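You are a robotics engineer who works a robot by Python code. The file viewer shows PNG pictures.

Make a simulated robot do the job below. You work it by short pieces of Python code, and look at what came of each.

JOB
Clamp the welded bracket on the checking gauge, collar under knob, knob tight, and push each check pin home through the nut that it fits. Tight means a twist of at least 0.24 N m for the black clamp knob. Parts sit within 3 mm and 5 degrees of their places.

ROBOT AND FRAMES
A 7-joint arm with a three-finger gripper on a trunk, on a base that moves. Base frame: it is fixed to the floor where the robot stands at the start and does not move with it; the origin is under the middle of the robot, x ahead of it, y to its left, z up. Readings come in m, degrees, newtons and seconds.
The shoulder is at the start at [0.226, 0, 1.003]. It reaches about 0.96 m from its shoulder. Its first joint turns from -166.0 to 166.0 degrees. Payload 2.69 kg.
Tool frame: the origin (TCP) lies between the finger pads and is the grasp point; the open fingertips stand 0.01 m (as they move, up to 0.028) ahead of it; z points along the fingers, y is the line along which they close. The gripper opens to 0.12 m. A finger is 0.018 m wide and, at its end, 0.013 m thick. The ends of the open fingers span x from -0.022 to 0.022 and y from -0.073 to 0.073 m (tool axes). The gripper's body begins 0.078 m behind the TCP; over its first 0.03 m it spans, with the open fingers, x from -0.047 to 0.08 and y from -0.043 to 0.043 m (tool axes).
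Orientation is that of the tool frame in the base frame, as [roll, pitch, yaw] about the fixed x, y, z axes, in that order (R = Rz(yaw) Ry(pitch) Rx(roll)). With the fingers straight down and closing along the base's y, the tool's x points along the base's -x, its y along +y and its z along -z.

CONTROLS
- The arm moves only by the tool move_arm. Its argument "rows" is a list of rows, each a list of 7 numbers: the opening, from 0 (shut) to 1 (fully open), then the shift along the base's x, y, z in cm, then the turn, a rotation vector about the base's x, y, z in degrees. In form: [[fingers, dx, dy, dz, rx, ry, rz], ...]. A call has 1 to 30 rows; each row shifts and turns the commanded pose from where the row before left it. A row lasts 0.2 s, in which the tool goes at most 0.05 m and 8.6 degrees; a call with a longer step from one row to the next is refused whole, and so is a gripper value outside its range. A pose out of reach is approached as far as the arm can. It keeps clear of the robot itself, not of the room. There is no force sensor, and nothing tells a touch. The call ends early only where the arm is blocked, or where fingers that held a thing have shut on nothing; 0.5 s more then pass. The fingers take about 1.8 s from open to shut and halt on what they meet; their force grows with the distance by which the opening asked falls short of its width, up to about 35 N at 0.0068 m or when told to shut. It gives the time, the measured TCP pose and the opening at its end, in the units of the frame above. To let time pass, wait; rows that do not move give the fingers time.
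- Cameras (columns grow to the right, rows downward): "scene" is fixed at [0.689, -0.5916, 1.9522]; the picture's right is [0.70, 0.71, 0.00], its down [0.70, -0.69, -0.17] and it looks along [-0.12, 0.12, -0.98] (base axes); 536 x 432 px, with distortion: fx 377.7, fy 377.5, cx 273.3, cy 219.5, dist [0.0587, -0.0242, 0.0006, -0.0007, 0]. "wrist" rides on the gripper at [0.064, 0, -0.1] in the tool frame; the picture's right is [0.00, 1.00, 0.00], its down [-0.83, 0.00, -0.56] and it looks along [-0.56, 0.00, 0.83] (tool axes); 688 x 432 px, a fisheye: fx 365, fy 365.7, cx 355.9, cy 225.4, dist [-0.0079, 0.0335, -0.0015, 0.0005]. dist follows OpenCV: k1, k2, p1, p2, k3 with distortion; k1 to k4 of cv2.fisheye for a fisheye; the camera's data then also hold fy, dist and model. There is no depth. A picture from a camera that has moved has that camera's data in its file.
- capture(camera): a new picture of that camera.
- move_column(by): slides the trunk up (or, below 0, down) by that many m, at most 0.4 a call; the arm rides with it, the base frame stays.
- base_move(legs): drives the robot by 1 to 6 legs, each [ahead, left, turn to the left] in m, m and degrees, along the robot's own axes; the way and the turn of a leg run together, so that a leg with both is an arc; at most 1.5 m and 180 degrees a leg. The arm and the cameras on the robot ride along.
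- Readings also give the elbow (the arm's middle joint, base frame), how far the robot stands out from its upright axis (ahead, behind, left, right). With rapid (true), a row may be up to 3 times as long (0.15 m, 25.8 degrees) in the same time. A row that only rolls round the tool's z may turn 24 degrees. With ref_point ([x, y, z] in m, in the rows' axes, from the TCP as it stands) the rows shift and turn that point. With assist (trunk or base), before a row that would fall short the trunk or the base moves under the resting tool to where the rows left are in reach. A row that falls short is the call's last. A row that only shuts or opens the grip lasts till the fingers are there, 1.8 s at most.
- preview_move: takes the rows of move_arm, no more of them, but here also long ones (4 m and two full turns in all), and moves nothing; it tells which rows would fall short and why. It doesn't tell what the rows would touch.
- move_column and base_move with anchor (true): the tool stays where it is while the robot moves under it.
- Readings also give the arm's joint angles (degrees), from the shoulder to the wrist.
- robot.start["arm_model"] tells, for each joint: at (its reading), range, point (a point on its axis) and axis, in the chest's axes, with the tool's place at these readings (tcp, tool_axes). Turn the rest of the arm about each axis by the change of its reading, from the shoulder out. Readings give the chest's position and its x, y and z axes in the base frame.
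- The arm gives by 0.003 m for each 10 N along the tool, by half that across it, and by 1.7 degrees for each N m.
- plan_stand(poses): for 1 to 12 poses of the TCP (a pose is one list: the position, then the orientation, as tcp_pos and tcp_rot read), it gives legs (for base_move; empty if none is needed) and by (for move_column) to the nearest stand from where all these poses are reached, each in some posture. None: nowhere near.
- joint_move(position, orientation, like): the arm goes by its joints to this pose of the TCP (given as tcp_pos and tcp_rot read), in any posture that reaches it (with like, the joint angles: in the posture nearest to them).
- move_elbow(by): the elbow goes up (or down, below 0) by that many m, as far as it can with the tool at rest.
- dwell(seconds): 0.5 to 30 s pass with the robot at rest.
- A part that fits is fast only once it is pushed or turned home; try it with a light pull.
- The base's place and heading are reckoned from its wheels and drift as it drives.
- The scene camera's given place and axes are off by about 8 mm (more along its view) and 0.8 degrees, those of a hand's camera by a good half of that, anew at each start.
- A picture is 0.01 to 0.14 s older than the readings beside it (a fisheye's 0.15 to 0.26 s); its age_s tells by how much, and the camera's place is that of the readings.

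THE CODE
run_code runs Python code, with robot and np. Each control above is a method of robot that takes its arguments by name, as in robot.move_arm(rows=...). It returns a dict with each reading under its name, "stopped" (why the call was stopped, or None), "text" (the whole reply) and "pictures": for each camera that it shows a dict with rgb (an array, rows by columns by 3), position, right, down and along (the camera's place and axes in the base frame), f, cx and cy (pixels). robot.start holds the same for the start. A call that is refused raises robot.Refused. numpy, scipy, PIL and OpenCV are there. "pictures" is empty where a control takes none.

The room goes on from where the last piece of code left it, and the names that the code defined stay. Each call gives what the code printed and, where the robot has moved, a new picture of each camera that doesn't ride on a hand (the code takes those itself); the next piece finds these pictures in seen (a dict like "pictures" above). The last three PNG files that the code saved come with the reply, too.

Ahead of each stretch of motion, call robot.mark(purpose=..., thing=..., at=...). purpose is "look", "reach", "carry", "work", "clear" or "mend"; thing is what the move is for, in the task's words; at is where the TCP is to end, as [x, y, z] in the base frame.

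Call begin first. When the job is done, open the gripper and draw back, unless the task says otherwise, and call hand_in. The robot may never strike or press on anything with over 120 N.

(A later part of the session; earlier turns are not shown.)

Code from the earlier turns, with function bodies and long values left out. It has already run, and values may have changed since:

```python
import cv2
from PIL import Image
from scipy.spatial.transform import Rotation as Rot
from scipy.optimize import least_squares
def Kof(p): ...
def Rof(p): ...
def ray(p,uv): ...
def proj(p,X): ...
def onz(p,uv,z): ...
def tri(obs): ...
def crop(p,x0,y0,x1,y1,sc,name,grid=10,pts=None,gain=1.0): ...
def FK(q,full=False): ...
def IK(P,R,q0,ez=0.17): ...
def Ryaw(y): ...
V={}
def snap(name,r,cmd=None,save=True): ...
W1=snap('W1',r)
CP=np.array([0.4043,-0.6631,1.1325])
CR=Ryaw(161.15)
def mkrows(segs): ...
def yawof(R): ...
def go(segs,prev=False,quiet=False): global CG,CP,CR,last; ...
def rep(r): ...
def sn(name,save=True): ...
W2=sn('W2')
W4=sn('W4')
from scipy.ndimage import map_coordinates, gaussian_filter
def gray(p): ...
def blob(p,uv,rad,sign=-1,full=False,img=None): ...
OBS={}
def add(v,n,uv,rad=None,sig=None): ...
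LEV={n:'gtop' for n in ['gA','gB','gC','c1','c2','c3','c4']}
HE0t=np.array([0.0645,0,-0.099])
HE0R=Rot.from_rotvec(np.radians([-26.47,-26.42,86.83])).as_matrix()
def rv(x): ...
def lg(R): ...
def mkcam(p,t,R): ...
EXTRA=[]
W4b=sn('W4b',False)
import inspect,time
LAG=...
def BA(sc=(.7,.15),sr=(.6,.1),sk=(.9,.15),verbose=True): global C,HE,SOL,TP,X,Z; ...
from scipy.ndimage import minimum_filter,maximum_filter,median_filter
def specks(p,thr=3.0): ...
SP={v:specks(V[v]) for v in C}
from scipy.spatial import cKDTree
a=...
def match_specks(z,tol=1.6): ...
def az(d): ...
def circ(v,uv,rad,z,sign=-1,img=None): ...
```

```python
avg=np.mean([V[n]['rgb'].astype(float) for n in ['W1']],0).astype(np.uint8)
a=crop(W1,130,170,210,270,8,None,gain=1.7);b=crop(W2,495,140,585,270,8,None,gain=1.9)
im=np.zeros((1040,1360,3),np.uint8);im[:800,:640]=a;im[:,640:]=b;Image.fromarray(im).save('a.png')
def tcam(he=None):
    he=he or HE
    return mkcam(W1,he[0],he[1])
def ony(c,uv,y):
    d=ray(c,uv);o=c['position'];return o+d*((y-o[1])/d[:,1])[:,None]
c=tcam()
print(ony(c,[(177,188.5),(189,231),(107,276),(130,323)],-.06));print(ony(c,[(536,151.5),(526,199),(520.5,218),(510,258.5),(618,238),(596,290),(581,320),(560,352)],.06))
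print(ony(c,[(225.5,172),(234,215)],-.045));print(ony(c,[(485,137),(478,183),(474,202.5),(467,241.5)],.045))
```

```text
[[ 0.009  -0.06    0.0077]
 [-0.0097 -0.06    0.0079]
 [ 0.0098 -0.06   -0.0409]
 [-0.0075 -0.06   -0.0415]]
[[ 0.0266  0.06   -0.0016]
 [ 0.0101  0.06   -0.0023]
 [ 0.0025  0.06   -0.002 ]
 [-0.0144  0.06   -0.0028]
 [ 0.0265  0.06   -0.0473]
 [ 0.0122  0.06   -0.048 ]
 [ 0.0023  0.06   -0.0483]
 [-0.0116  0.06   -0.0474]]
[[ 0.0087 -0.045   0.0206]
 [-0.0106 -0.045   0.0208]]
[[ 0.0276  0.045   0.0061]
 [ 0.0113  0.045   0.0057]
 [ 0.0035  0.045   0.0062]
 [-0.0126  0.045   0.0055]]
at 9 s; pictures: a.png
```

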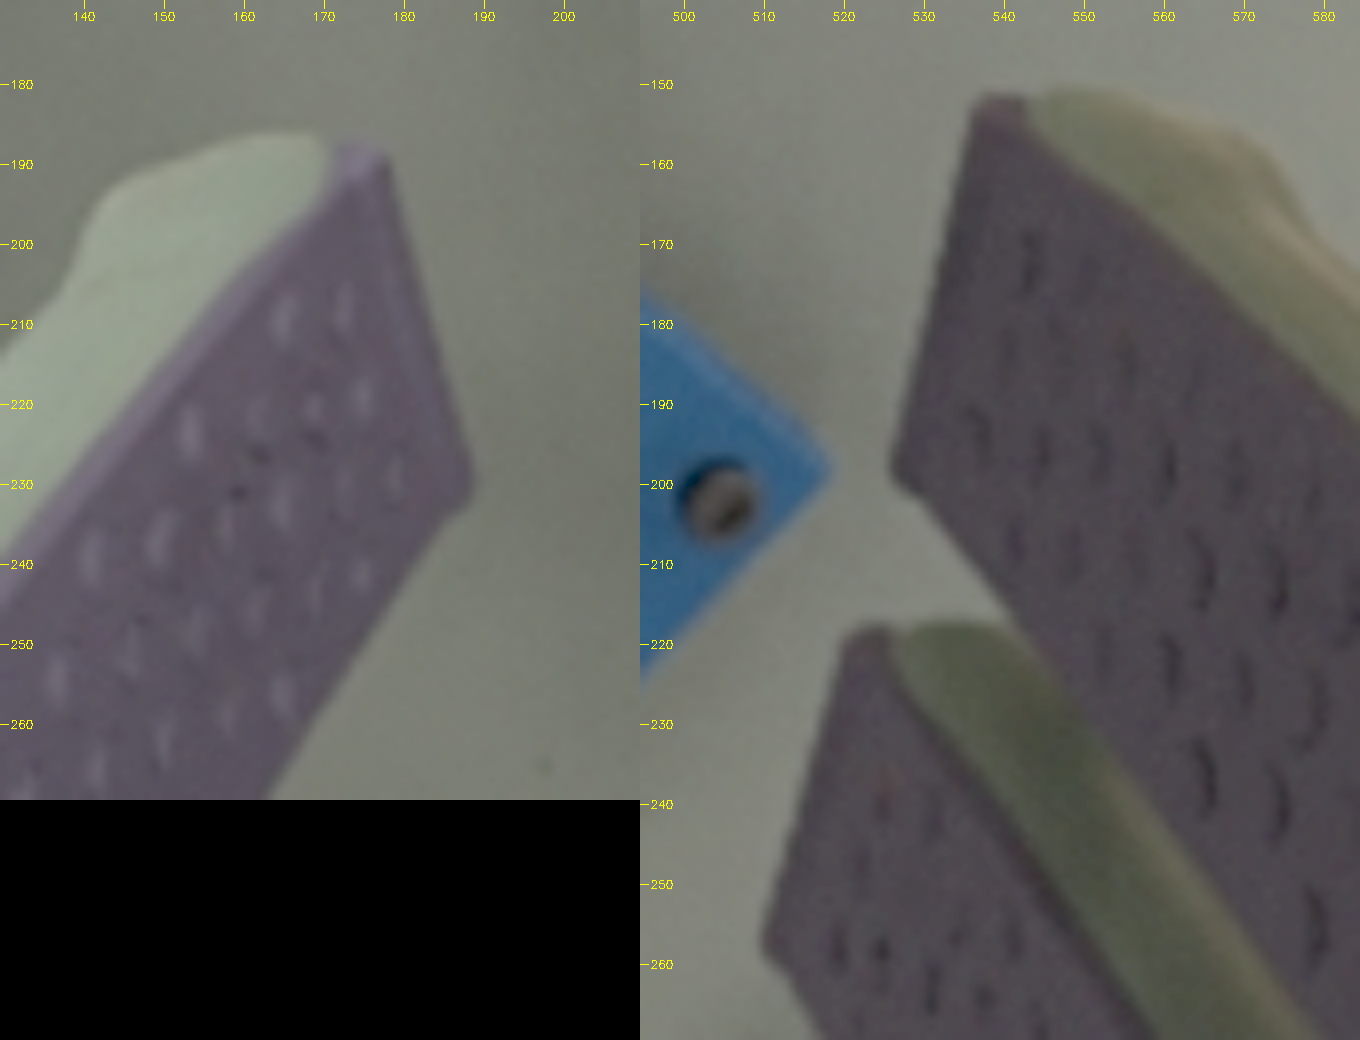

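```python
FING=[(0.12,[(177.5,188.3),(189.7,231),(536,151.3),(525.7,199),(519.8,218),(509.3,258.5)],(10,.6)),
      (0.0902,[(225.5,172),(234,215),(485,137),(478,183),(474,202.5),(467,241.5)],(20,10))]
def fingres(he,ret=False):
    c=tcam(he)
    def g(y):
        e,a,d=y[:3];res=[[e/.5,(a-9)/.4,(d-13)/.4]]
        for i,(w,uv,(z0,zs)) in enumerate(FING):
            z=y[3+2*i];dw=y[4+2*i];h=w*500+e+dw
            P=np.array([[a,-h,z],[-a,-h,z],[d+a,h,z],[d-a,h,z],[-d+a,h,z],[-d-a,h,z]])/1000
            m=[j for j in range(6) if uv[j] is not None]
            res+=[((proj(c,P[m])-np.array([uv[j] for j in m]))/.8).ravel(),[(z-z0)/zs,dw/.15]]
        return np.concatenate(res)
    y=np.r_[0,9,13.,np.ravel([[f[2][0],0] for f in FING])]
    for it in range(4):
        r0=g(y);J=np.array([(g(y+1e-4*e)-r0)/1e-4 for e in np.eye(len(y))]).T;y=y-np.linalg.lstsq(J,r0,rcond=None)[0]
    return (y,g(y)) if ret else g(y)
EXTRA[:]=[fingres]
BA();print(fingres(HE,True))
for n in X:
    if not n.startswith('sp'): print(n,X[n])
print('gauge az',az(X['c3']-X['c1']),az(X['c4']-X['c2']),'bracket az',az(X['L2']-X['L1']),az(X['k2']-X['k1'])-90,np.linalg.norm(X['k1']-X['k2']))
```

```text
cost 111.6 n 324 HE [-1.26  1.74  3.7   0.04  0.11  0.55] +- [0.56 0.24 1.04 0.06 0.06 0.09]
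off [ 0.42  0.52 -0.26 -0.02  0.01 -0.05] {'bolt': (0.8743, 1.4), 'brtop': (0.8827, 1.3), 'gtop': (0.9022, 1.3), 'pintop': (0.925, 1.5), 'tab': (0.8601, 1.3)}
W1 [ 0.69  1.05  0.61  0.17 -0.1   0.17] 42 rms 0.2 []
W2 [-0.86 -1.45 -1.59 -0.08 -0.   -0.17] 43 rms 0.14 []
W3 [-2.75 -1.81  2.22  0.01  0.07 -2.04] 34 rms 0.2 []
W4 [ 0.65  1.28  0.39 -0.06 -0.04 -0.16] 15 rms 0.13 []
W0 [ 4.11  5.44  1.29  0.01 -0.09  0.37] 20 rms 0.12 []
S0 [ 4.51  1.95 -4.52  0.66 -0.02 -0.13] 43 rms 0.12 []
(array([ 1.3383,  9.1834, 13.2952,  9.8839,  0.0936, 21.2628,  0.0269]), array([ 2.6765,  0.4584,  0.738 ,  0.2713, -0.4726, -0.0892,  0.0019,
        0.1205,  0.3735, -0.8845,  0.3865,  0.1644,  1.0046, -0.6623,
       -0.4586, -0.1934,  0.6237,  0.211 ,  0.1095, -0.0422, -0.5653,
        0.1287, -0.078 , -0.374 ,  0.5511,  0.3657,  0.1312, -0.367 ,
        0.099 ,  0.1263,  0.1793]))
H [ 0.69   -0.2073  0.8827]
L1 [ 0.6584 -0.2634  0.8827]
L2 [ 0.6887 -0.178   0.8827]
b1 [ 0.5147 -0.5865  0.8743]
b2 [ 0.5887 -0.6127  0.8743]
b3 [ 0.5843 -0.3892  0.8743]
b4 [ 0.6585 -0.4154  0.8743]
c1 [ 0.5394 -0.5759  0.9022]
c2 [ 0.5756 -0.5887  0.9022]
c3 [ 0.5949 -0.4189  0.9022]
c4 [ 0.6314 -0.4316  0.9022]
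col [ 0.5176 -0.2323  0.8697]
gA [ 0.5695 -0.5695  0.9022]
gB [ 0.5714 -0.5307  0.9022]
gC [ 0.6129 -0.4464  0.9022]
grn [ 0.5644 -0.7434  0.925 ]
k1 [ 0.681  -0.3086  0.8827]
k2 [ 0.6331 -0.2917  0.8827]
knob [ 0.7858 -0.8694  0.8793]
red [ 0.5346 -0.8288  0.925 ]
yel [ 0.5498 -0.7861  0.925 ]
gauge az 70.53156784504323 70.45160100869342 bracket az 70.49597876508165 70.53260847098278 0.05077831019004537
at 9 s; pictures: none, as the robot has not moved
```

```python
robot.mark(purpose='reach',thing='welded bracket',at=[0.6895,-0.208,0.900])
r=go([([0.689,-0.2085,0.935],250.55,.58,6,'io')])
a=robot.capture(camera='wrist');print(a['taken']);a=a['pictures']['wrist']
time.sleep(.6)
W5=sn('W5')
print(np.abs(gaussian_filter(gray(a)-gray(W5),1)).max(),W5['age_s'],a['age_s'])
```

```text
t 10.9 stopped None tcp [0.6887, -0.2086, 0.9368] [-180.0, 0.1, -109.3] grip 0.0694 q [-100.5, 105.1, 80.8, 87.7, 75.0, 99.5, 100.7] chest z 1.0031
   meas-cmd mm [-0.3 -0.1  1.8] deg [ 0.09 -0.03  0.15]

W5 cam in tool [ 0.064  -0.0011 -0.0983] rot [-26.399  -26.2392  86.9255]
21.149547955401545 0.246 0.246
at 11 s; pictures: scene, W5.png
```

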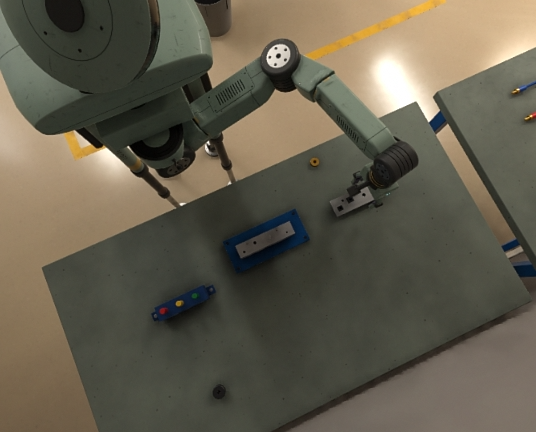

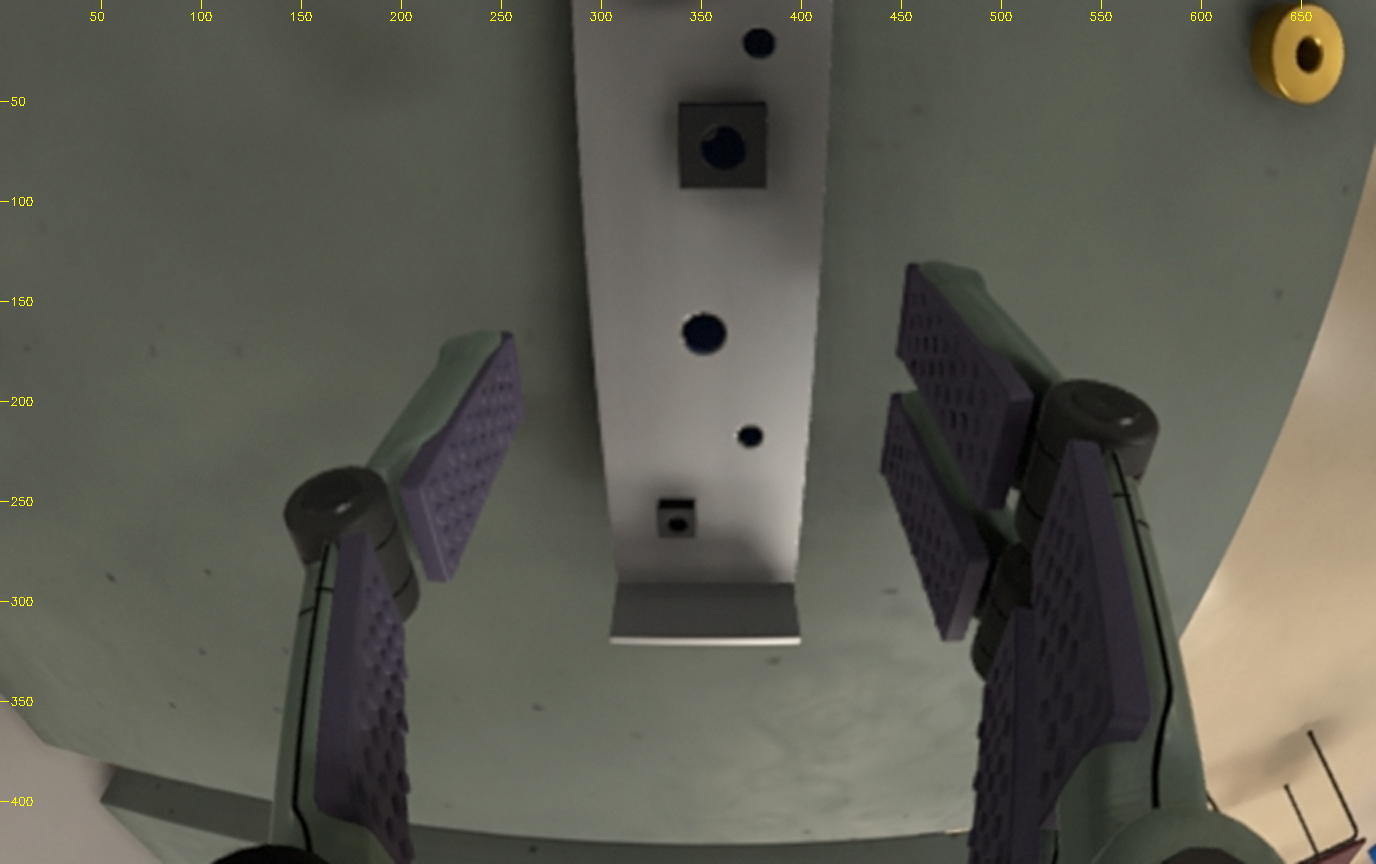

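```python
def sn(name,save=True,n=3):
    time.sleep(.7)
    p=snap(name,last,(CP.copy(),CR.copy()),False)
    ims=[p['rgb']]+[robot.capture(camera='wrist')['pictures']['wrist']['rgb'] for i in range(n-1)]
    p['rgb']=np.round(np.mean(ims,0)).astype(np.uint8)
    if save: crop(p,0,0,688,432,2,name+'.png',grid=50,gain=1.3)
    return p
add('W5','L1',(379,21.3),7.5);add('W5','H',(351.7,166.3),10.5);add('W5','L2',(374.7,217.8),6)
add('W5','col',(654.5,26.3));add('W5','nB',(361.3,73.5),11);add('W4','nB',(358.8,234.5),5.5);add('W5','nC',(338.5,262),3.7);add('W4','nC',(345.2,327.5),sig=.4)
add('W4','nA',(339.8,180.7),5.2);add('W3','nA',(453,351.3));add('W3','nB',(472.3,367));add('W3','nC',(479.5,402.5))
FING.append((0.0695,[(256,165.5),(262.3,208),(453.5,131),(447.8,177.5),(445,196.5),(439.7,235.5)],(25.5,2)))
BA(verbose=False);match_specks(Z['tab']);BA();print(fingres(HE,True))
def shw():
    for n in X:
        if not n.startswith('sp'): print(n,X[n],end='; ')
    print()
shw()
print('gauge az',az(X['c3']-X['c1']),az(X['c4']-X['c2']),'bracket az',az(X['L2']-X['L1']),az(X['k2']-X['k1'])-90,np.linalg.norm(X['k1']-X['k2']))
for n,rad in [('L1',7.5),('H',10.5),('L2',6),('nB',11),('nC',3.7)]: print(n,circ('W5',OBS[('W5',n)][0],rad,X[n][2]))
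print('nA',circ('W4',OBS[('W4','nA')][0],5.2,X['nA'][2]))
A=np.radians(70.5);ev=np.array([np.cos(A),np.sin(A),0]);eu=np.array([np.sin(A),-np.cos(A),0]);ez=np.array([0,0,1.]);UV=np.array([eu,ev,ez])
for n in ['L1','L2','nA','nB','nC','k1','k2']: print(n,(UV@(X[n]-X['H'])*1000).round(2))
st=tri([(C['W3'],(356,175.2)),(C['W2'],(398,210.5)),(C['W0'],(50,241.8))])[0];print(st)
for n in ['gA','gB','gC','c1','c2','c3','c4']: print(n,(UV@(X[n]-st)*1000).round(2))
```

```text
moved W4 nB (358.8, 234.5) [358.8994 236.1465]
moved W4 nA (339.8, 180.7) [339.8561 182.8767]
cost 139.2 n 365 HE [-1.64  1.57  4.24  0.01  0.12  0.48] +- [0.48 0.21 0.94 0.06 0.06 0.08]
off [ 0.3   0.29  0.15 -0.02 -0.   -0.07] {'bolt': (0.8725, 1.3), 'brtop': (0.8809, 1.1), 'gtop': (0.9006, 1.2), 'pintop': (0.9235, 1.4), 'tab': (0.8583, 1.1)}
64 specks
cost 167.8 n 405 HE [-1.73  1.52  4.31 -0.01  0.14  0.48] +- [0.47 0.2  0.93 0.06 0.06 0.08]
off [ 0.3   0.25  0.15 -0.02 -0.   -0.07] {'bolt': (0.8723, 1.3), 'brtop': (0.8809, 1.1), 'gtop': (0.9003, 1.1), 'pintop': (0.9232, 1.3), 'tab': (0.8581, 1.1)}
W1 [ 0.38  0.74  0.9   0.14 -0.11  0.21] 42 rms 0.2 []
W2 [-0.87 -1.34 -1.62 -0.09 -0.04 -0.13] 43 rms 0.13 []
W3 [-2.49 -1.85  2.1   0.04  0.03 -2.  ] 37 rms 0.21 []
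W4 [ 1.2   2.32  0.51 -0.03 -0.05 -0.15] 29 rms 0.21 []
W0 [ 2.63  8.2   2.42 -0.   -0.09  0.41] 22 rms 0.14 []
S0 [ 6.67 -0.17 -1.15  0.79  0.01 -0.05] 45 rms 0.12 []
W5 [-0.41 -0.87  1.22 -0.04  0.05  0.13] 25 rms 0.12 []
(array([ 0.9588,  9.139 , 13.2293,  9.8643,  0.0836, 21.1283,  0.0622,
       25.7635, -0.0595]), array([ 1.9176,  0.3474,  0.5733,  0.2973, -0.7435, -0.1112, -0.1178,
        0.2477,  0.3572, -0.831 ,  0.4304,  0.1883,  1.0654, -0.7072,
       -0.343 , -0.2262,  0.5575,  0.395 , -0.0547,  0.0809, -0.5821,
        0.1667, -0.0686, -0.4121,  0.6487,  0.2967,  0.2554, -0.5039,
        0.2943,  0.1128,  0.4144, -0.0907,  0.1783, -0.1385,  0.0893,
       -0.1191,  0.1033,  0.1653, -0.2631,  0.5051, -0.1501,  0.0713,
       -0.2209,  0.1318, -0.3966]))
H [ 0.6909 -0.2046  0.8809]; L1 [ 0.6593 -0.2612  0.8809]; L2 [ 0.6896 -0.1752  0.8809]; b1 [ 0.5154 -0.5865  0.8723]; b2 [ 0.5898 -0.6127  0.8723]; b3 [ 0.585  -0.388   0.8723]; b4 [ 0.6597 -0.4142  0.8723]; c1 [ 0.5402 -0.5758  0.9003]; c2 [ 0.5766 -0.5886  0.9003]; c3 [ 0.5957 -0.4178  0.9003]; c4 [ 0.6324 -0.4305  0.9003]; col [ 0.5175 -0.2302  0.868 ]; gA [ 0.5704 -0.5693  0.9003]; gB [ 0.5723 -0.5303  0.9003]; gC [ 0.6138 -0.4455  0.9003]; grn [ 0.5657 -0.744   0.9232]; k1 [ 0.682  -0.3067  0.8809]; k2 [ 0.6338 -0.2898  0.8809]; knob [ 0.7883 -0.8701  0.8773]; nA [ 0.6712 -0.282   0.8868]; nB [ 0.6726 -0.2442  0.8904]; nC [ 0.715  -0.158   0.8849]; red [ 0.5358 -0.8299  0.9232]; yel [ 0.5511 -0.787   0.9232]; 
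gauge az 70.63574862108521 70.5492820356872 bracket az 70.61000196613138 70.60188008523474 0.05108996483642049
L1 (array([ 0.6593, -0.2611]), np.float64(6.25), np.float64(0.06))
H (array([ 0.691 , -0.2045]), np.float64(10.03), np.float64(0.1))
L2 (array([ 0.6896, -0.1751]), np.float64(6.22), np.float64(0.05))
nB (array([ 0.6726, -0.2443]), np.float64(8.33), np.float64(0.36))
nC (array([ 0.715, -0.158]), np.float64(5.01), np.float64(0.21))
nA (array([ 0.6711, -0.2827]), np.float64(6.84), np.float64(1.0))
L1 [-10.93 -63.86   0.  ]
L2 [-11.1  27.3   0. ]
nA [  7.25 -79.5    5.89]
nB [ -4.07 -43.44   9.48]
nC [ 7.14 52.01  4.05]
k1 [ 25.65 -99.25   0.  ]
k2 [-25.44 -99.34   0.  ]
[ 0.5905 -0.4907  0.9209]
gA [  7.24 -80.79 -20.55]
gB [ -3.99 -43.48 -20.55]
gC [  6.86  50.39 -20.55]
c1 [-19.08 -97.   -20.55]
c2 [ 19.51 -96.97 -20.55]
c3 [-19.48  70.38 -20.55]
c4 [ 19.37  70.67 -20.55]
at 11 s; pictures: none, as the robot has not moved
```

```python
add('W4','nA',(339.8,180.7),sig=.4);add('W4','nB',(358.8,234.5),sig=.4)
r=go([([0.6905,-0.2055,0.8985],250.55,.52,4,'io'),(None,None,0,1)])
W6=sn('W6')
```

```text
t 13.1 stopped None tcp [0.6906, -0.2041, 0.9014] [-179.9, 0.1, -109.2] grip 0.0495 q [-100.9, 102.5, 83.1, 89.3, 77.5, 96.8, 100.5] chest z 1.0031
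   meas-cmd mm [0.1 1.4 2.9] deg [ 0.06 -0.13  0.25]
W6 cam in tool [ 0.0644 -0.002  -0.0988] rot [-26.4912 -26.3613  86.98  ]
at 13 s; pictures: scene, W6.png
```

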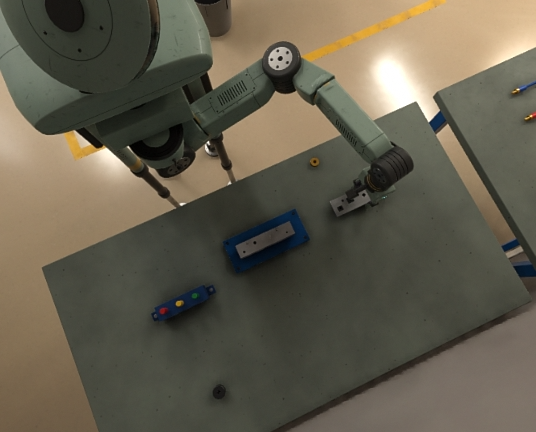

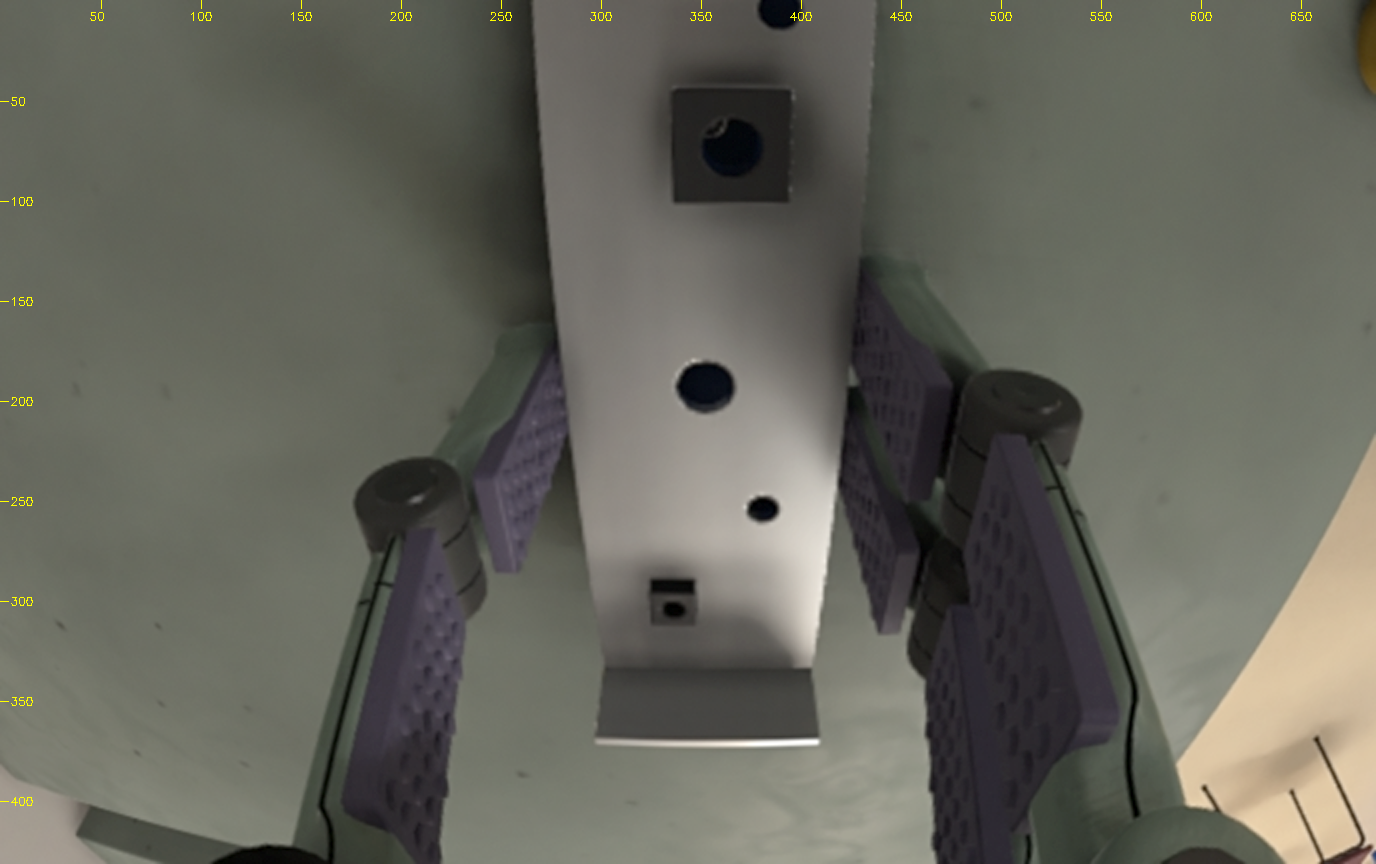

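```python
a=crop(W6,325,35,405,110,8,None,gain=2.2);b=crop(W5,321,35,401,110,8,None,gain=2.2);Image.fromarray(np.hstack([a,b])).save('a.png')
def pre(v):
    p=V[v];t=p['cmd'][0];R=p['cmd'][1];Rm=Rot.from_euler('xyz',p['rot'],degrees=True).as_matrix()
    R=rv(.6*lg(Rm@R.T))@R;t=t+.6*(p['tcp']-t)
    C[v]=mkcam(p,t+R@HE[0],R@HE[1]);return C[v]
pre('W6');match_specks(Z['tab'],3);BA(verbose=['W6']);match_specks(Z['tab']);BA(verbose=['W5','W6'])
for n,uv,rad in [('H',(352.5,192.5),13.5),('L2',(381.3,254),7),('nB',(366,73.5),15),('nC',(337,304.5),4.7)]:
    print(n,blob(W6,uv,rad),circ('W6',uv,rad,X[n][2]),X[n])
```

```text
72 specks
cost 240.0 n 451 HE [-1.74  1.53  4.32 -0.02  0.14  0.49] +- [0.47 0.19 0.93 0.05 0.05 0.08]
off [ 0.31  0.55  0.6   0.   -0.02 -0.1 ] {'bolt': (0.8727, 1.2), 'brtop': (0.8813, 1.1), 'gtop': (0.9007, 1.1), 'pintop': (0.9236, 1.3), 'tab': (0.8585, 1.1)}
W6 [ 0.61  1.32  1.77  0.04 -0.07  0.15] 16 rms 0.21 []
69 specks
cost 192.3 n 447 HE [-1.73  1.51  4.31 -0.02  0.14  0.48] +- [0.47 0.19 0.93 0.05 0.05 0.08]
off [ 0.32  0.56  0.59  0.   -0.02 -0.1 ] {'bolt': (0.8728, 1.2), 'brtop': (0.8814, 1.1), 'gtop': (0.9008, 1.1), 'pintop': (0.9237, 1.3), 'tab': (0.8586, 1.1)}
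W5 [-0.74 -1.14  1.58 -0.05  0.04  0.15] 28 rms 0.11 []
W6 [ 0.77  1.32  1.64  0.07 -0.07  0.16] 15 rms 0.13 []
H [352.5552 193.1451] (array([ 0.691 , -0.2049]), np.float64(10.23), np.float64(0.07)) [ 0.6906 -0.205   0.8814]
L2 [381.1929 254.1911] (array([ 0.6895, -0.1755]), np.float64(6.43), np.float64(0.05)) [ 0.6892 -0.1755  0.8814]
nB [366.4859  74.3933] (array([ 0.6726, -0.2446]), np.float64(8.55), np.float64(0.52)) [ 0.6724 -0.2442  0.8889]
nC [336.596  304.9481] (array([ 0.715 , -0.1583]), np.float64(5.09), np.float64(0.21)) [ 0.7147 -0.1583  0.8854]
at 13 s; pictures: a.png
```

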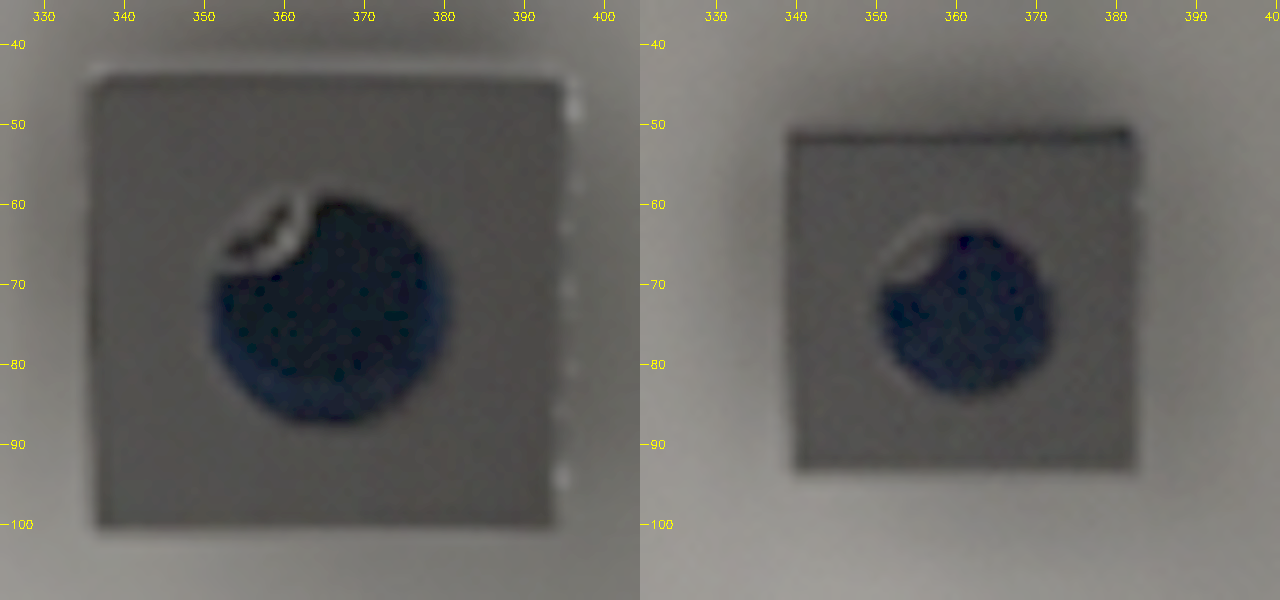

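```python
add('W3','stud',(356,175.2));add('W2','stud',(398,210.5));add('W0','stud',(50,241.8))
robot.mark(purpose='carry',thing='welded bracket',at=[0.590,-0.491,0.922])
r=go([([0.689,-0.21,0.93],None,0,2,'i'),([0.675,-0.25,0.96],None,0,2),([0.602,-0.457,0.965],None,0,6),([0.5902,-0.4913,0.952],250.5,0,3,'o')])
W7=sn('W7')
```

```text
t 16.2 stopped None tcp [0.5902, -0.4905, 0.9529] [-179.9, 0.2, -109.2] grip 0.0495 q [-94.7, 110.8, 67.9, 126.0, 60.4, 94.3, 53.8] chest z 1.004
   meas-cmd mm [0.  0.8 0.9] deg [ 0.16 -0.16  0.3 ]
W7 cam in tool [ 0.0647 -0.0007 -0.1   ] rot [-26.4492 -26.2246  86.8506]
at 16 s; pictures: scene, W7.png
```

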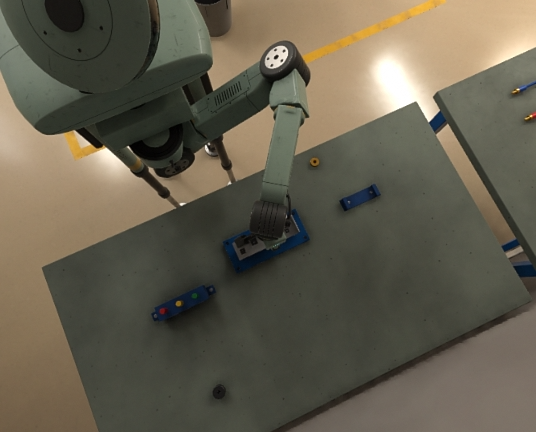

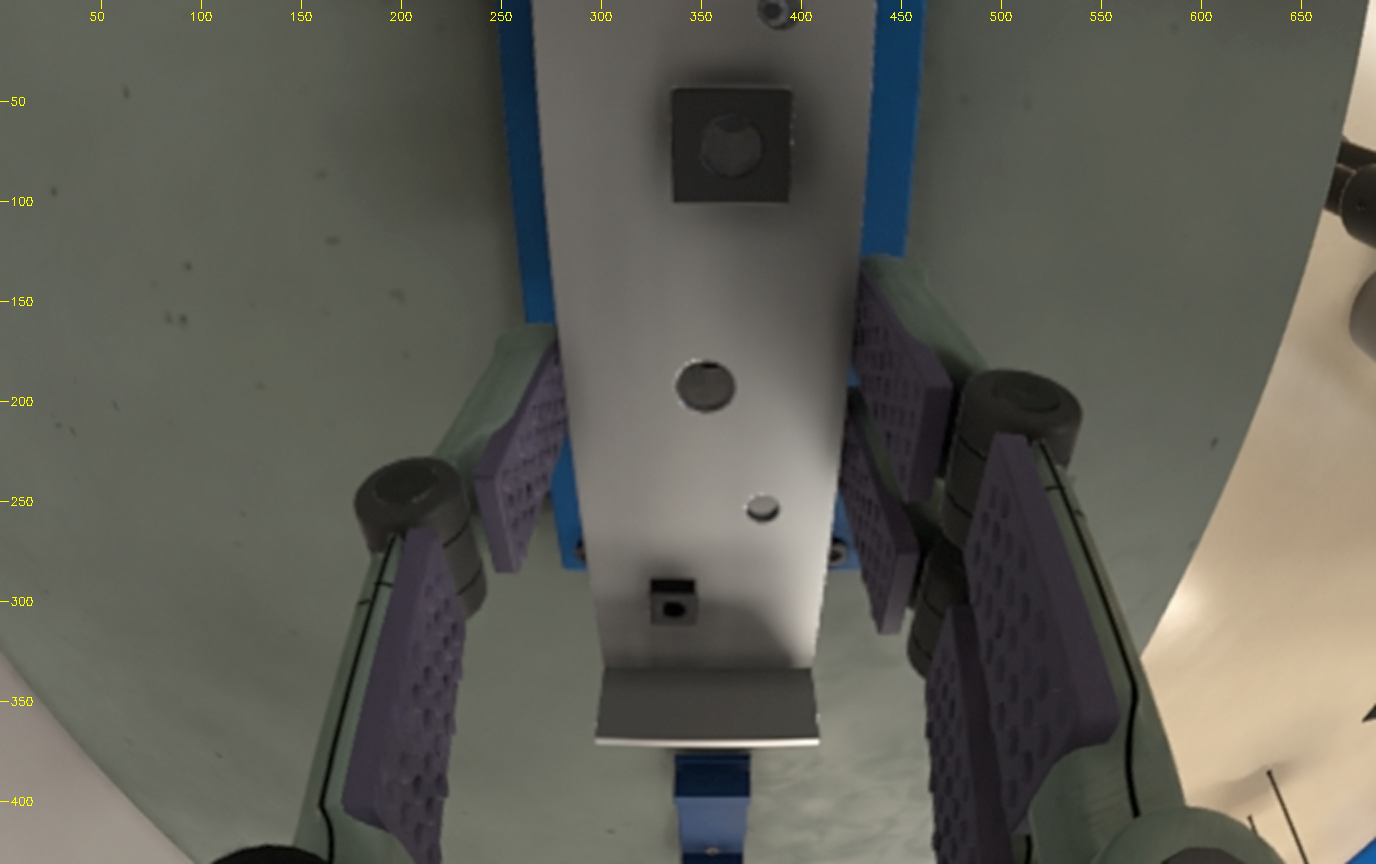

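```python
add('W7','b3',(418.5,276.3))
pre('W7');match_specks(Z['tab'],3);BA(verbose=['W7']);match_specks(Z['tab']);BA(verbose=['W6','W7'])
t6,R6=TP['W6'];t7,R7=TP['W7']
inh={}
for n,uv,rad in [('H',(352.5,192.5),13.5),('L2',(381.3,254),7)]:
    P=np.r_[circ('W6',uv,rad,Z['brtop'])[0],Z['brtop']];inh[n]=R6.T@(P-t6);print(n,inh[n])
Hn=t7+R7@inh['H'];print('H now',Hn,'stud',X['stud'],'err uvz',UV@(Hn-X['stud'])*1000)
def edge(v,p0,p1,z,w=5,n=30,img=None):
    p=C[v];g=gray(p) if img is None else img;p0=np.array(p0,float);p1=np.array(p1,float);d=(p1-p0)/np.linalg.norm(p1-p0);nn=np.array([-d[1],d[0]]);out=[]
    for t in np.linspace(0,1,n):
        rr=np.arange(-w,w,.1);c=p0+t*(p1-p0)
        val=np.mean([map_coordinates(g,[c[1]+k*d[1]+rr*nn[1],c[0]+k*d[0]+rr*nn[0]],order=3,mode='nearest') for k in(-1,0,1)],0)
        gr=np.abs(np.gradient(gaussian_filter(val,4)));out.append(c+nn*rr[np.argmax(gr)])
    P=onz(p,np.array(out),z);Q=P@UV.T*1000
    return Q
def linefit(Q,v0):
    o=least_squares(lambda x:Q[:,0]-x[0]-x[1]*(Q[:,1]-v0),[Q[:,0].mean(),0],loss='soft_l1',f_scale=.1);return round(o.x[0],2),round(70.5-np.degrees(o.x[1]),2),round(np.median(abs(o.fun)),2)
su=UV@X['stud']*1000;print('stud uv',su)
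print('bracket L',linefit(np.vstack([edge('W7',(266,5),(277,150),Hn[2]),edge('W7',(286,225),(300,325),Hn[2])]),su[1]),'R',linefit(np.vstack([edge('W7',(437,5),(431,120),Hn[2]),edge('W7',(417,255),(408,325),Hn[2])]),su[1]))
print('gauge',[ (n,(UV@X[n]*1000-su).round(2)) for n in ['c1','c2','c3','c4','b1','b2','b3','b4','gA','gB','gC']])
a=crop(W7,365,0,405,30,16,None,gain=1.6);b=crop(W7,332,175,372,210,16,None,gain=1.6);Image.fromarray(np.vstack([a,b])).save('a.png')
print('loc1 top',UV@onz(C['W7'],(386.5,5.5),.909)*1000-su, 'stud top px',proj(C['W7'],X['stud']))
```

```text
82 specks
cost 318.8 n 502 HE [-1.68  1.5   4.24 -0.02  0.14  0.49] +- [0.42 0.17 0.87 0.05 0.05 0.07]
off [ 0.3   0.61  0.67  0.   -0.03 -0.11] {'bolt': (0.8731, 1.1), 'brtop': (0.8813, 1.0), 'gtop': (0.9008, 1.0), 'pintop': (0.9237, 1.3), 'tab': (0.8586, 1.0)}
W7 [ 0.92  1.24  1.45  0.18 -0.1   0.18] 21 rms 0.29 [('b3', array([-1.6, -0.1]))]
77 specks
cost 223.8 n 500 HE [-1.67  1.49  4.25 -0.03  0.14  0.5 ] +- [0.42 0.17 0.87 0.05 0.05 0.07]
off [ 0.29  0.56  0.68  0.02 -0.04 -0.13] {'bolt': (0.8731, 1.1), 'brtop': (0.8812, 1.0), 'gtop': (0.9007, 1.0), 'pintop': (0.9236, 1.3), 'tab': (0.8585, 1.0)}
W6 [ 0.71  1.26  1.53  0.07 -0.08  0.17] 15 rms 0.13 []
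W7 [ 0.96  1.19  1.44  0.17 -0.11  0.21] 19 rms 0.29 [('b3', array([-1.7, -0.1]))]
H [0.0008 0.     0.0188]
L2 [-0.0265  0.0111  0.0188]
H now [ 0.5909 -0.4908  0.9346] stud [ 0.5901 -0.4909  0.9213] err uvz [ 0.6961  0.2722 13.3073]
stud uv [ 720.1422 -265.7238  921.3234]
bracket L (np.float64(746.31), np.float64(70.57), np.float64(0.07)) R (np.float64(695.47), np.float64(70.59), np.float64(0.09))
gauge [('c1', array([-19.08, -96.9 , -20.61])), ('c2', array([ 19.45, -96.88, -20.61])), ('c3', array([-19.47,  70.25, -20.61])), ('c4', array([ 19.33,  70.55, -20.61])), ('b1', array([ -38.94, -115.24,  -48.26])), ('b2', array([  39.82, -115.06,  -48.26])), ('b3', array([-39.89,  94.63, -48.26])), ('b4', array([ 39.44,  94.83, -48.26])), ('gA', array([  7.2 , -80.72, -20.61])), ('gB', array([ -4.01, -43.46, -20.61])), ('gC', array([  6.84,  50.29, -20.61]))]
loc1 top [-11.3993 -63.6356 -12.3234] stud top px [354.6799 176.117 ]
at 16 s; pictures: a.png
```

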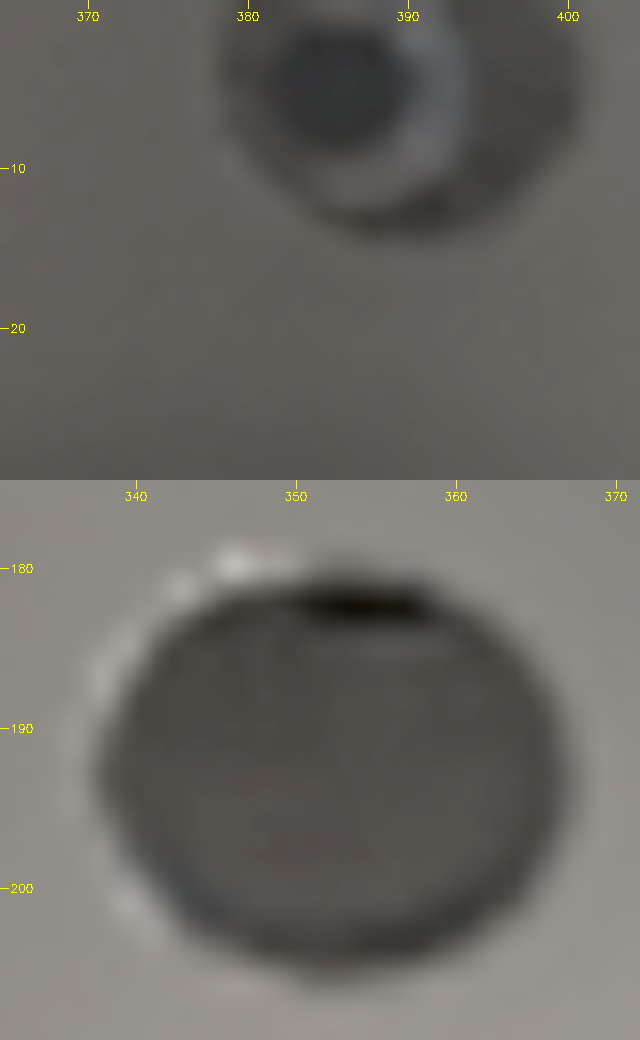

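```python
def loc(v,extra=[],tol=(4,2,1.3),verbose=True):
    # quick pose of one view from mapped specks (and extra points), with the readings as prior
    p=V[v];pre(v);SP[v]=specks(p);names=[n for n in X if n.startswith('sp')];P=np.array([X[n] for n in names])
    Rm=Rot.from_euler('xyz',p['rot'],degrees=True).as_matrix();x=np.zeros(6)
    def cam(x):
        t=p['tcp']+x[:3]/1000;R=rv(np.radians(x[3:]))@Rm;return mkcam(p,t+R@HE[0],R@HE[1]),(t,R)
    for tl in ([0] if extra else [])+list(tol):
        c=cam(x)[0];uv=proj(c,P);ok=((P-c['position'])@c['along']>0)
        if len(SP[v]): d,i=cKDTree(SP[v][:,:2]).query(uv);ok&=d<tl
        else: ok&=False;i=np.zeros(len(P),int)
        Pm=list(P[ok])+[X[n] if isinstance(n,str) else n for n,u in extra];um=list(SP[v][i[ok],:2])+[u for n,u in extra];sg=np.r_[np.full(ok.sum(),.4),np.full(len(extra),.3)]
        def f(x): return np.r_[x[:3]/.8,x[3:]/.12,((proj(cam(x)[0],np.array(Pm))-np.array(um))/sg[:,None]).ravel()]
        o=least_squares(f,x,loss='soft_l1',f_scale=1.5);x=o.x
    C[v],TP[v]=cam(x);sd=np.sqrt(np.diag(np.linalg.inv(o.jac.T@o.jac)))
    if verbose: print(v,'n',ok.sum(),'rms',np.sqrt(np.mean(o.fun[6:]**2)).round(2),'true-cmd uvz',(UV@(TP[v][0]-p['cmd'][0])*1000).round(2),'rot uvz',(UV@np.degrees(lg(TP[v][1]@p['cmd'][1].T))).round(2),'sd',sd.round(2),'extra',[(proj(C[v],X[n] if isinstance(n,str) else n)-u).round(1) for n,u in extra])
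    return TP[v]
def duv(u,v,z=0): return (eu*u+ev*v+ez*z)/1000
r=go([(CP+duv(-.7,-.25,-20),None,0,4,'io')])
W8=sn('W8');t,R=loc('W8');Hn=t+R@inh['H'];print('err',UV@(Hn-X['stud'])*1000)
a=crop(W8,365,0,405,30,16,None,gain=1.6);b=crop(W8,332,175,372,225,16,None,gain=1.6,pts=[proj(C['W8'],X['stud'])]);Image.fromarray(np.vstack([a,b])).save('a.png')
```

```text
t 17.2 stopped None tcp [0.5909, -0.4909, 0.9413] [-179.4, 0.4, -109.2] grip 0.0495 q [-94.7, 110.1, 69.2, 127.5, 62.2, 93.0, 53.2] chest z 1.003
   meas-cmd mm [1.4 0.4 9.3] deg [ 0.18 -0.7   0.3 ]
W8 cam in tool [ 0.064  -0.001  -0.0982] rot [-26.561  -26.4249  87.0147]
W8 n 15 rms 0.44 true-cmd uvz [ 1.49 -0.56 11.85] rot uvz [ 0.39 -0.59  0.21] sd [0.17 0.16 0.17 0.06 0.05 0.03] extra []
err [ 1.1579 -1.9138  3.7147]
at 17 s; pictures: scene, W8.png, a.png
```

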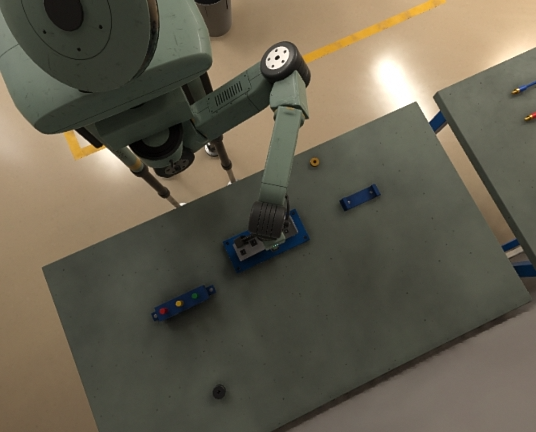

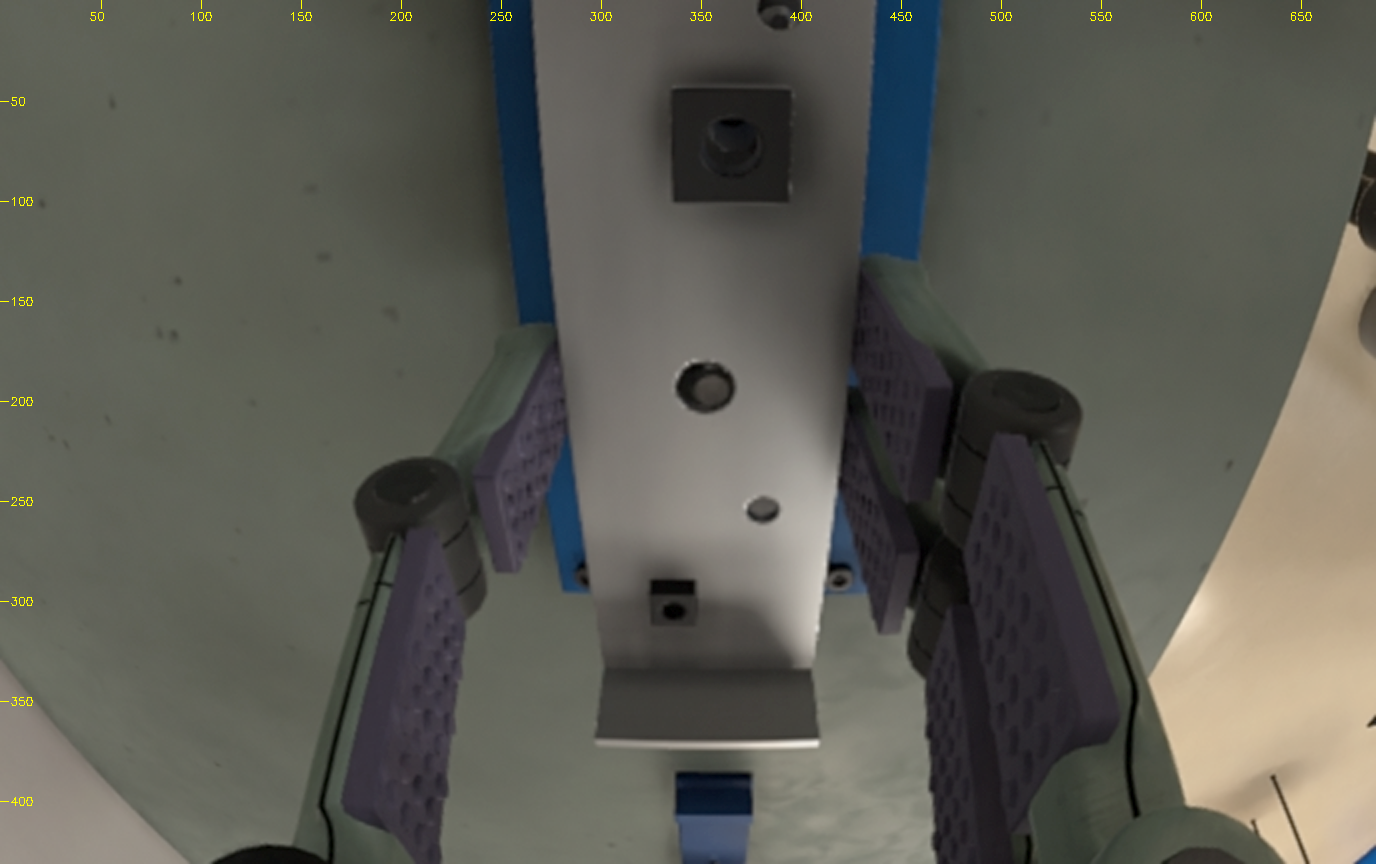

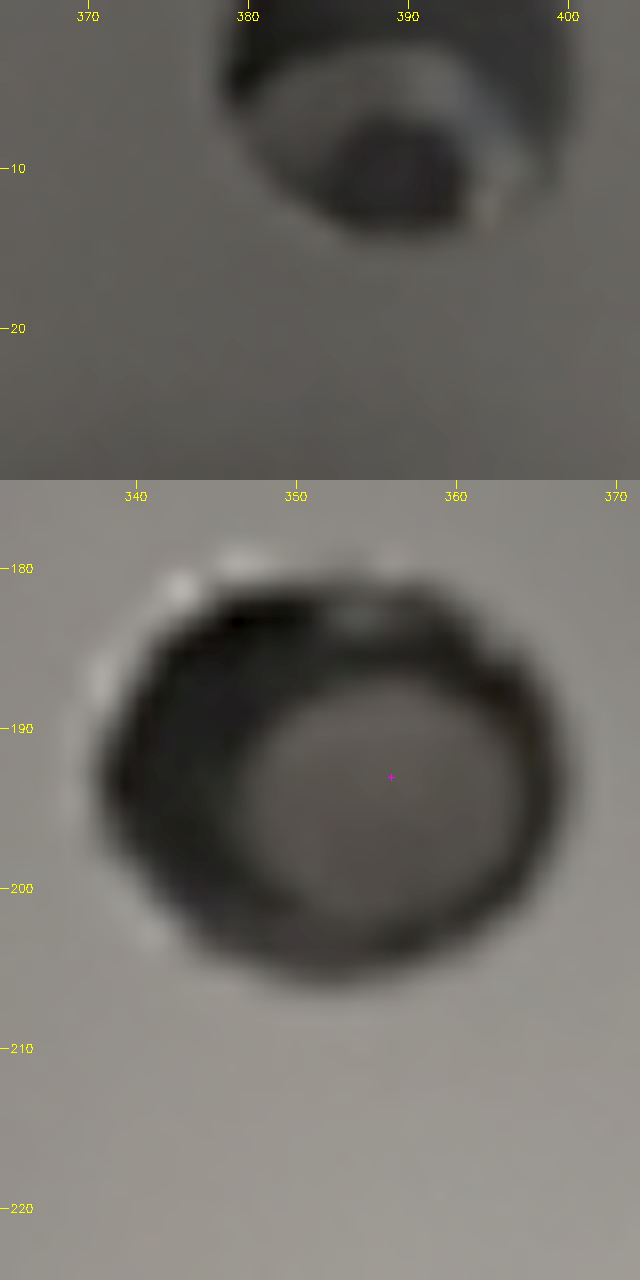

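```python
robot.mark(purpose='mend',thing='welded bracket',at=[0.590,-0.491,0.944])
r=go([(CP+duv(-.2,1.0,14.5),None,0,2),(CP+duv(-.2,1.0,11.3),None,0,2)])
W9=sn('W9',False);t,R=loc('W9');Hn=t+R@inh['H'];print('err',UV@(Hn-X['stud'])*1000)
a=crop(W9,365,0,405,30,16,None,gain=1.6);b=crop(W9,332,175,372,225,16,None,gain=1.6,pts=[proj(C['W9'],X['stud'])]);Image.fromarray(np.vstack([a,b])).save('a.png')
```

```text
t 18.3 stopped None tcp [0.5899, -0.488, 0.9453] [-179.9, 0.1, -109.1] grip 0.0495 q [-94.9, 110.1, 68.7, 126.9, 61.3, 93.8, 53.6] chest z 1.0025
   meas-cmd mm [0.3 2.3 2. ] deg [ 0.06 -0.13  0.4 ]
W9 cam in tool [ 0.0654 -0.0005 -0.0982] rot [-26.4102 -26.4269  87.0441]
W9 n 15 rms 0.25 true-cmd uvz [ 0.01 -0.3   1.98] rot uvz [ 0.09 -0.03  0.22] sd [0.17 0.15 0.16 0.06 0.05 0.03] extra []
err [-0.7073 -0.7448  5.1521]
at 18 s; pictures: scene, a.png
```

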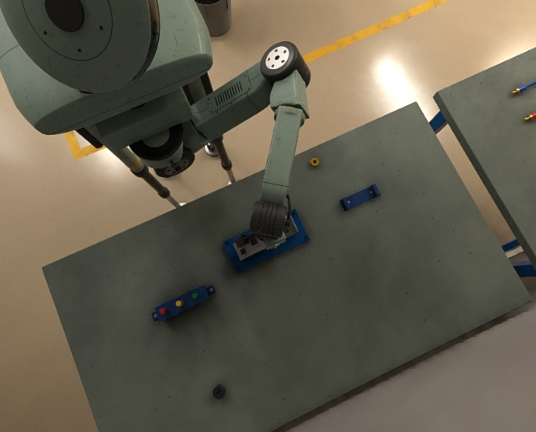

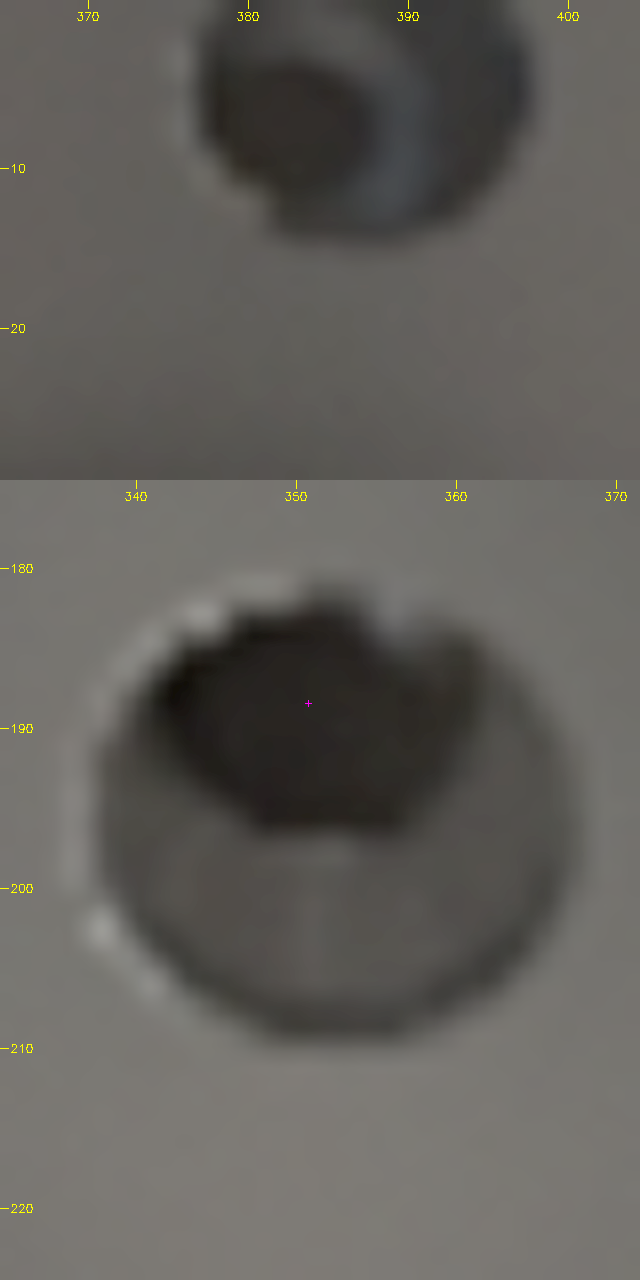

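```python
crop(W9,0,0,688,432,2,'W9.png',grid=50,gain=1.3)
```

```text
at 18 s; pictures: W9.png
```

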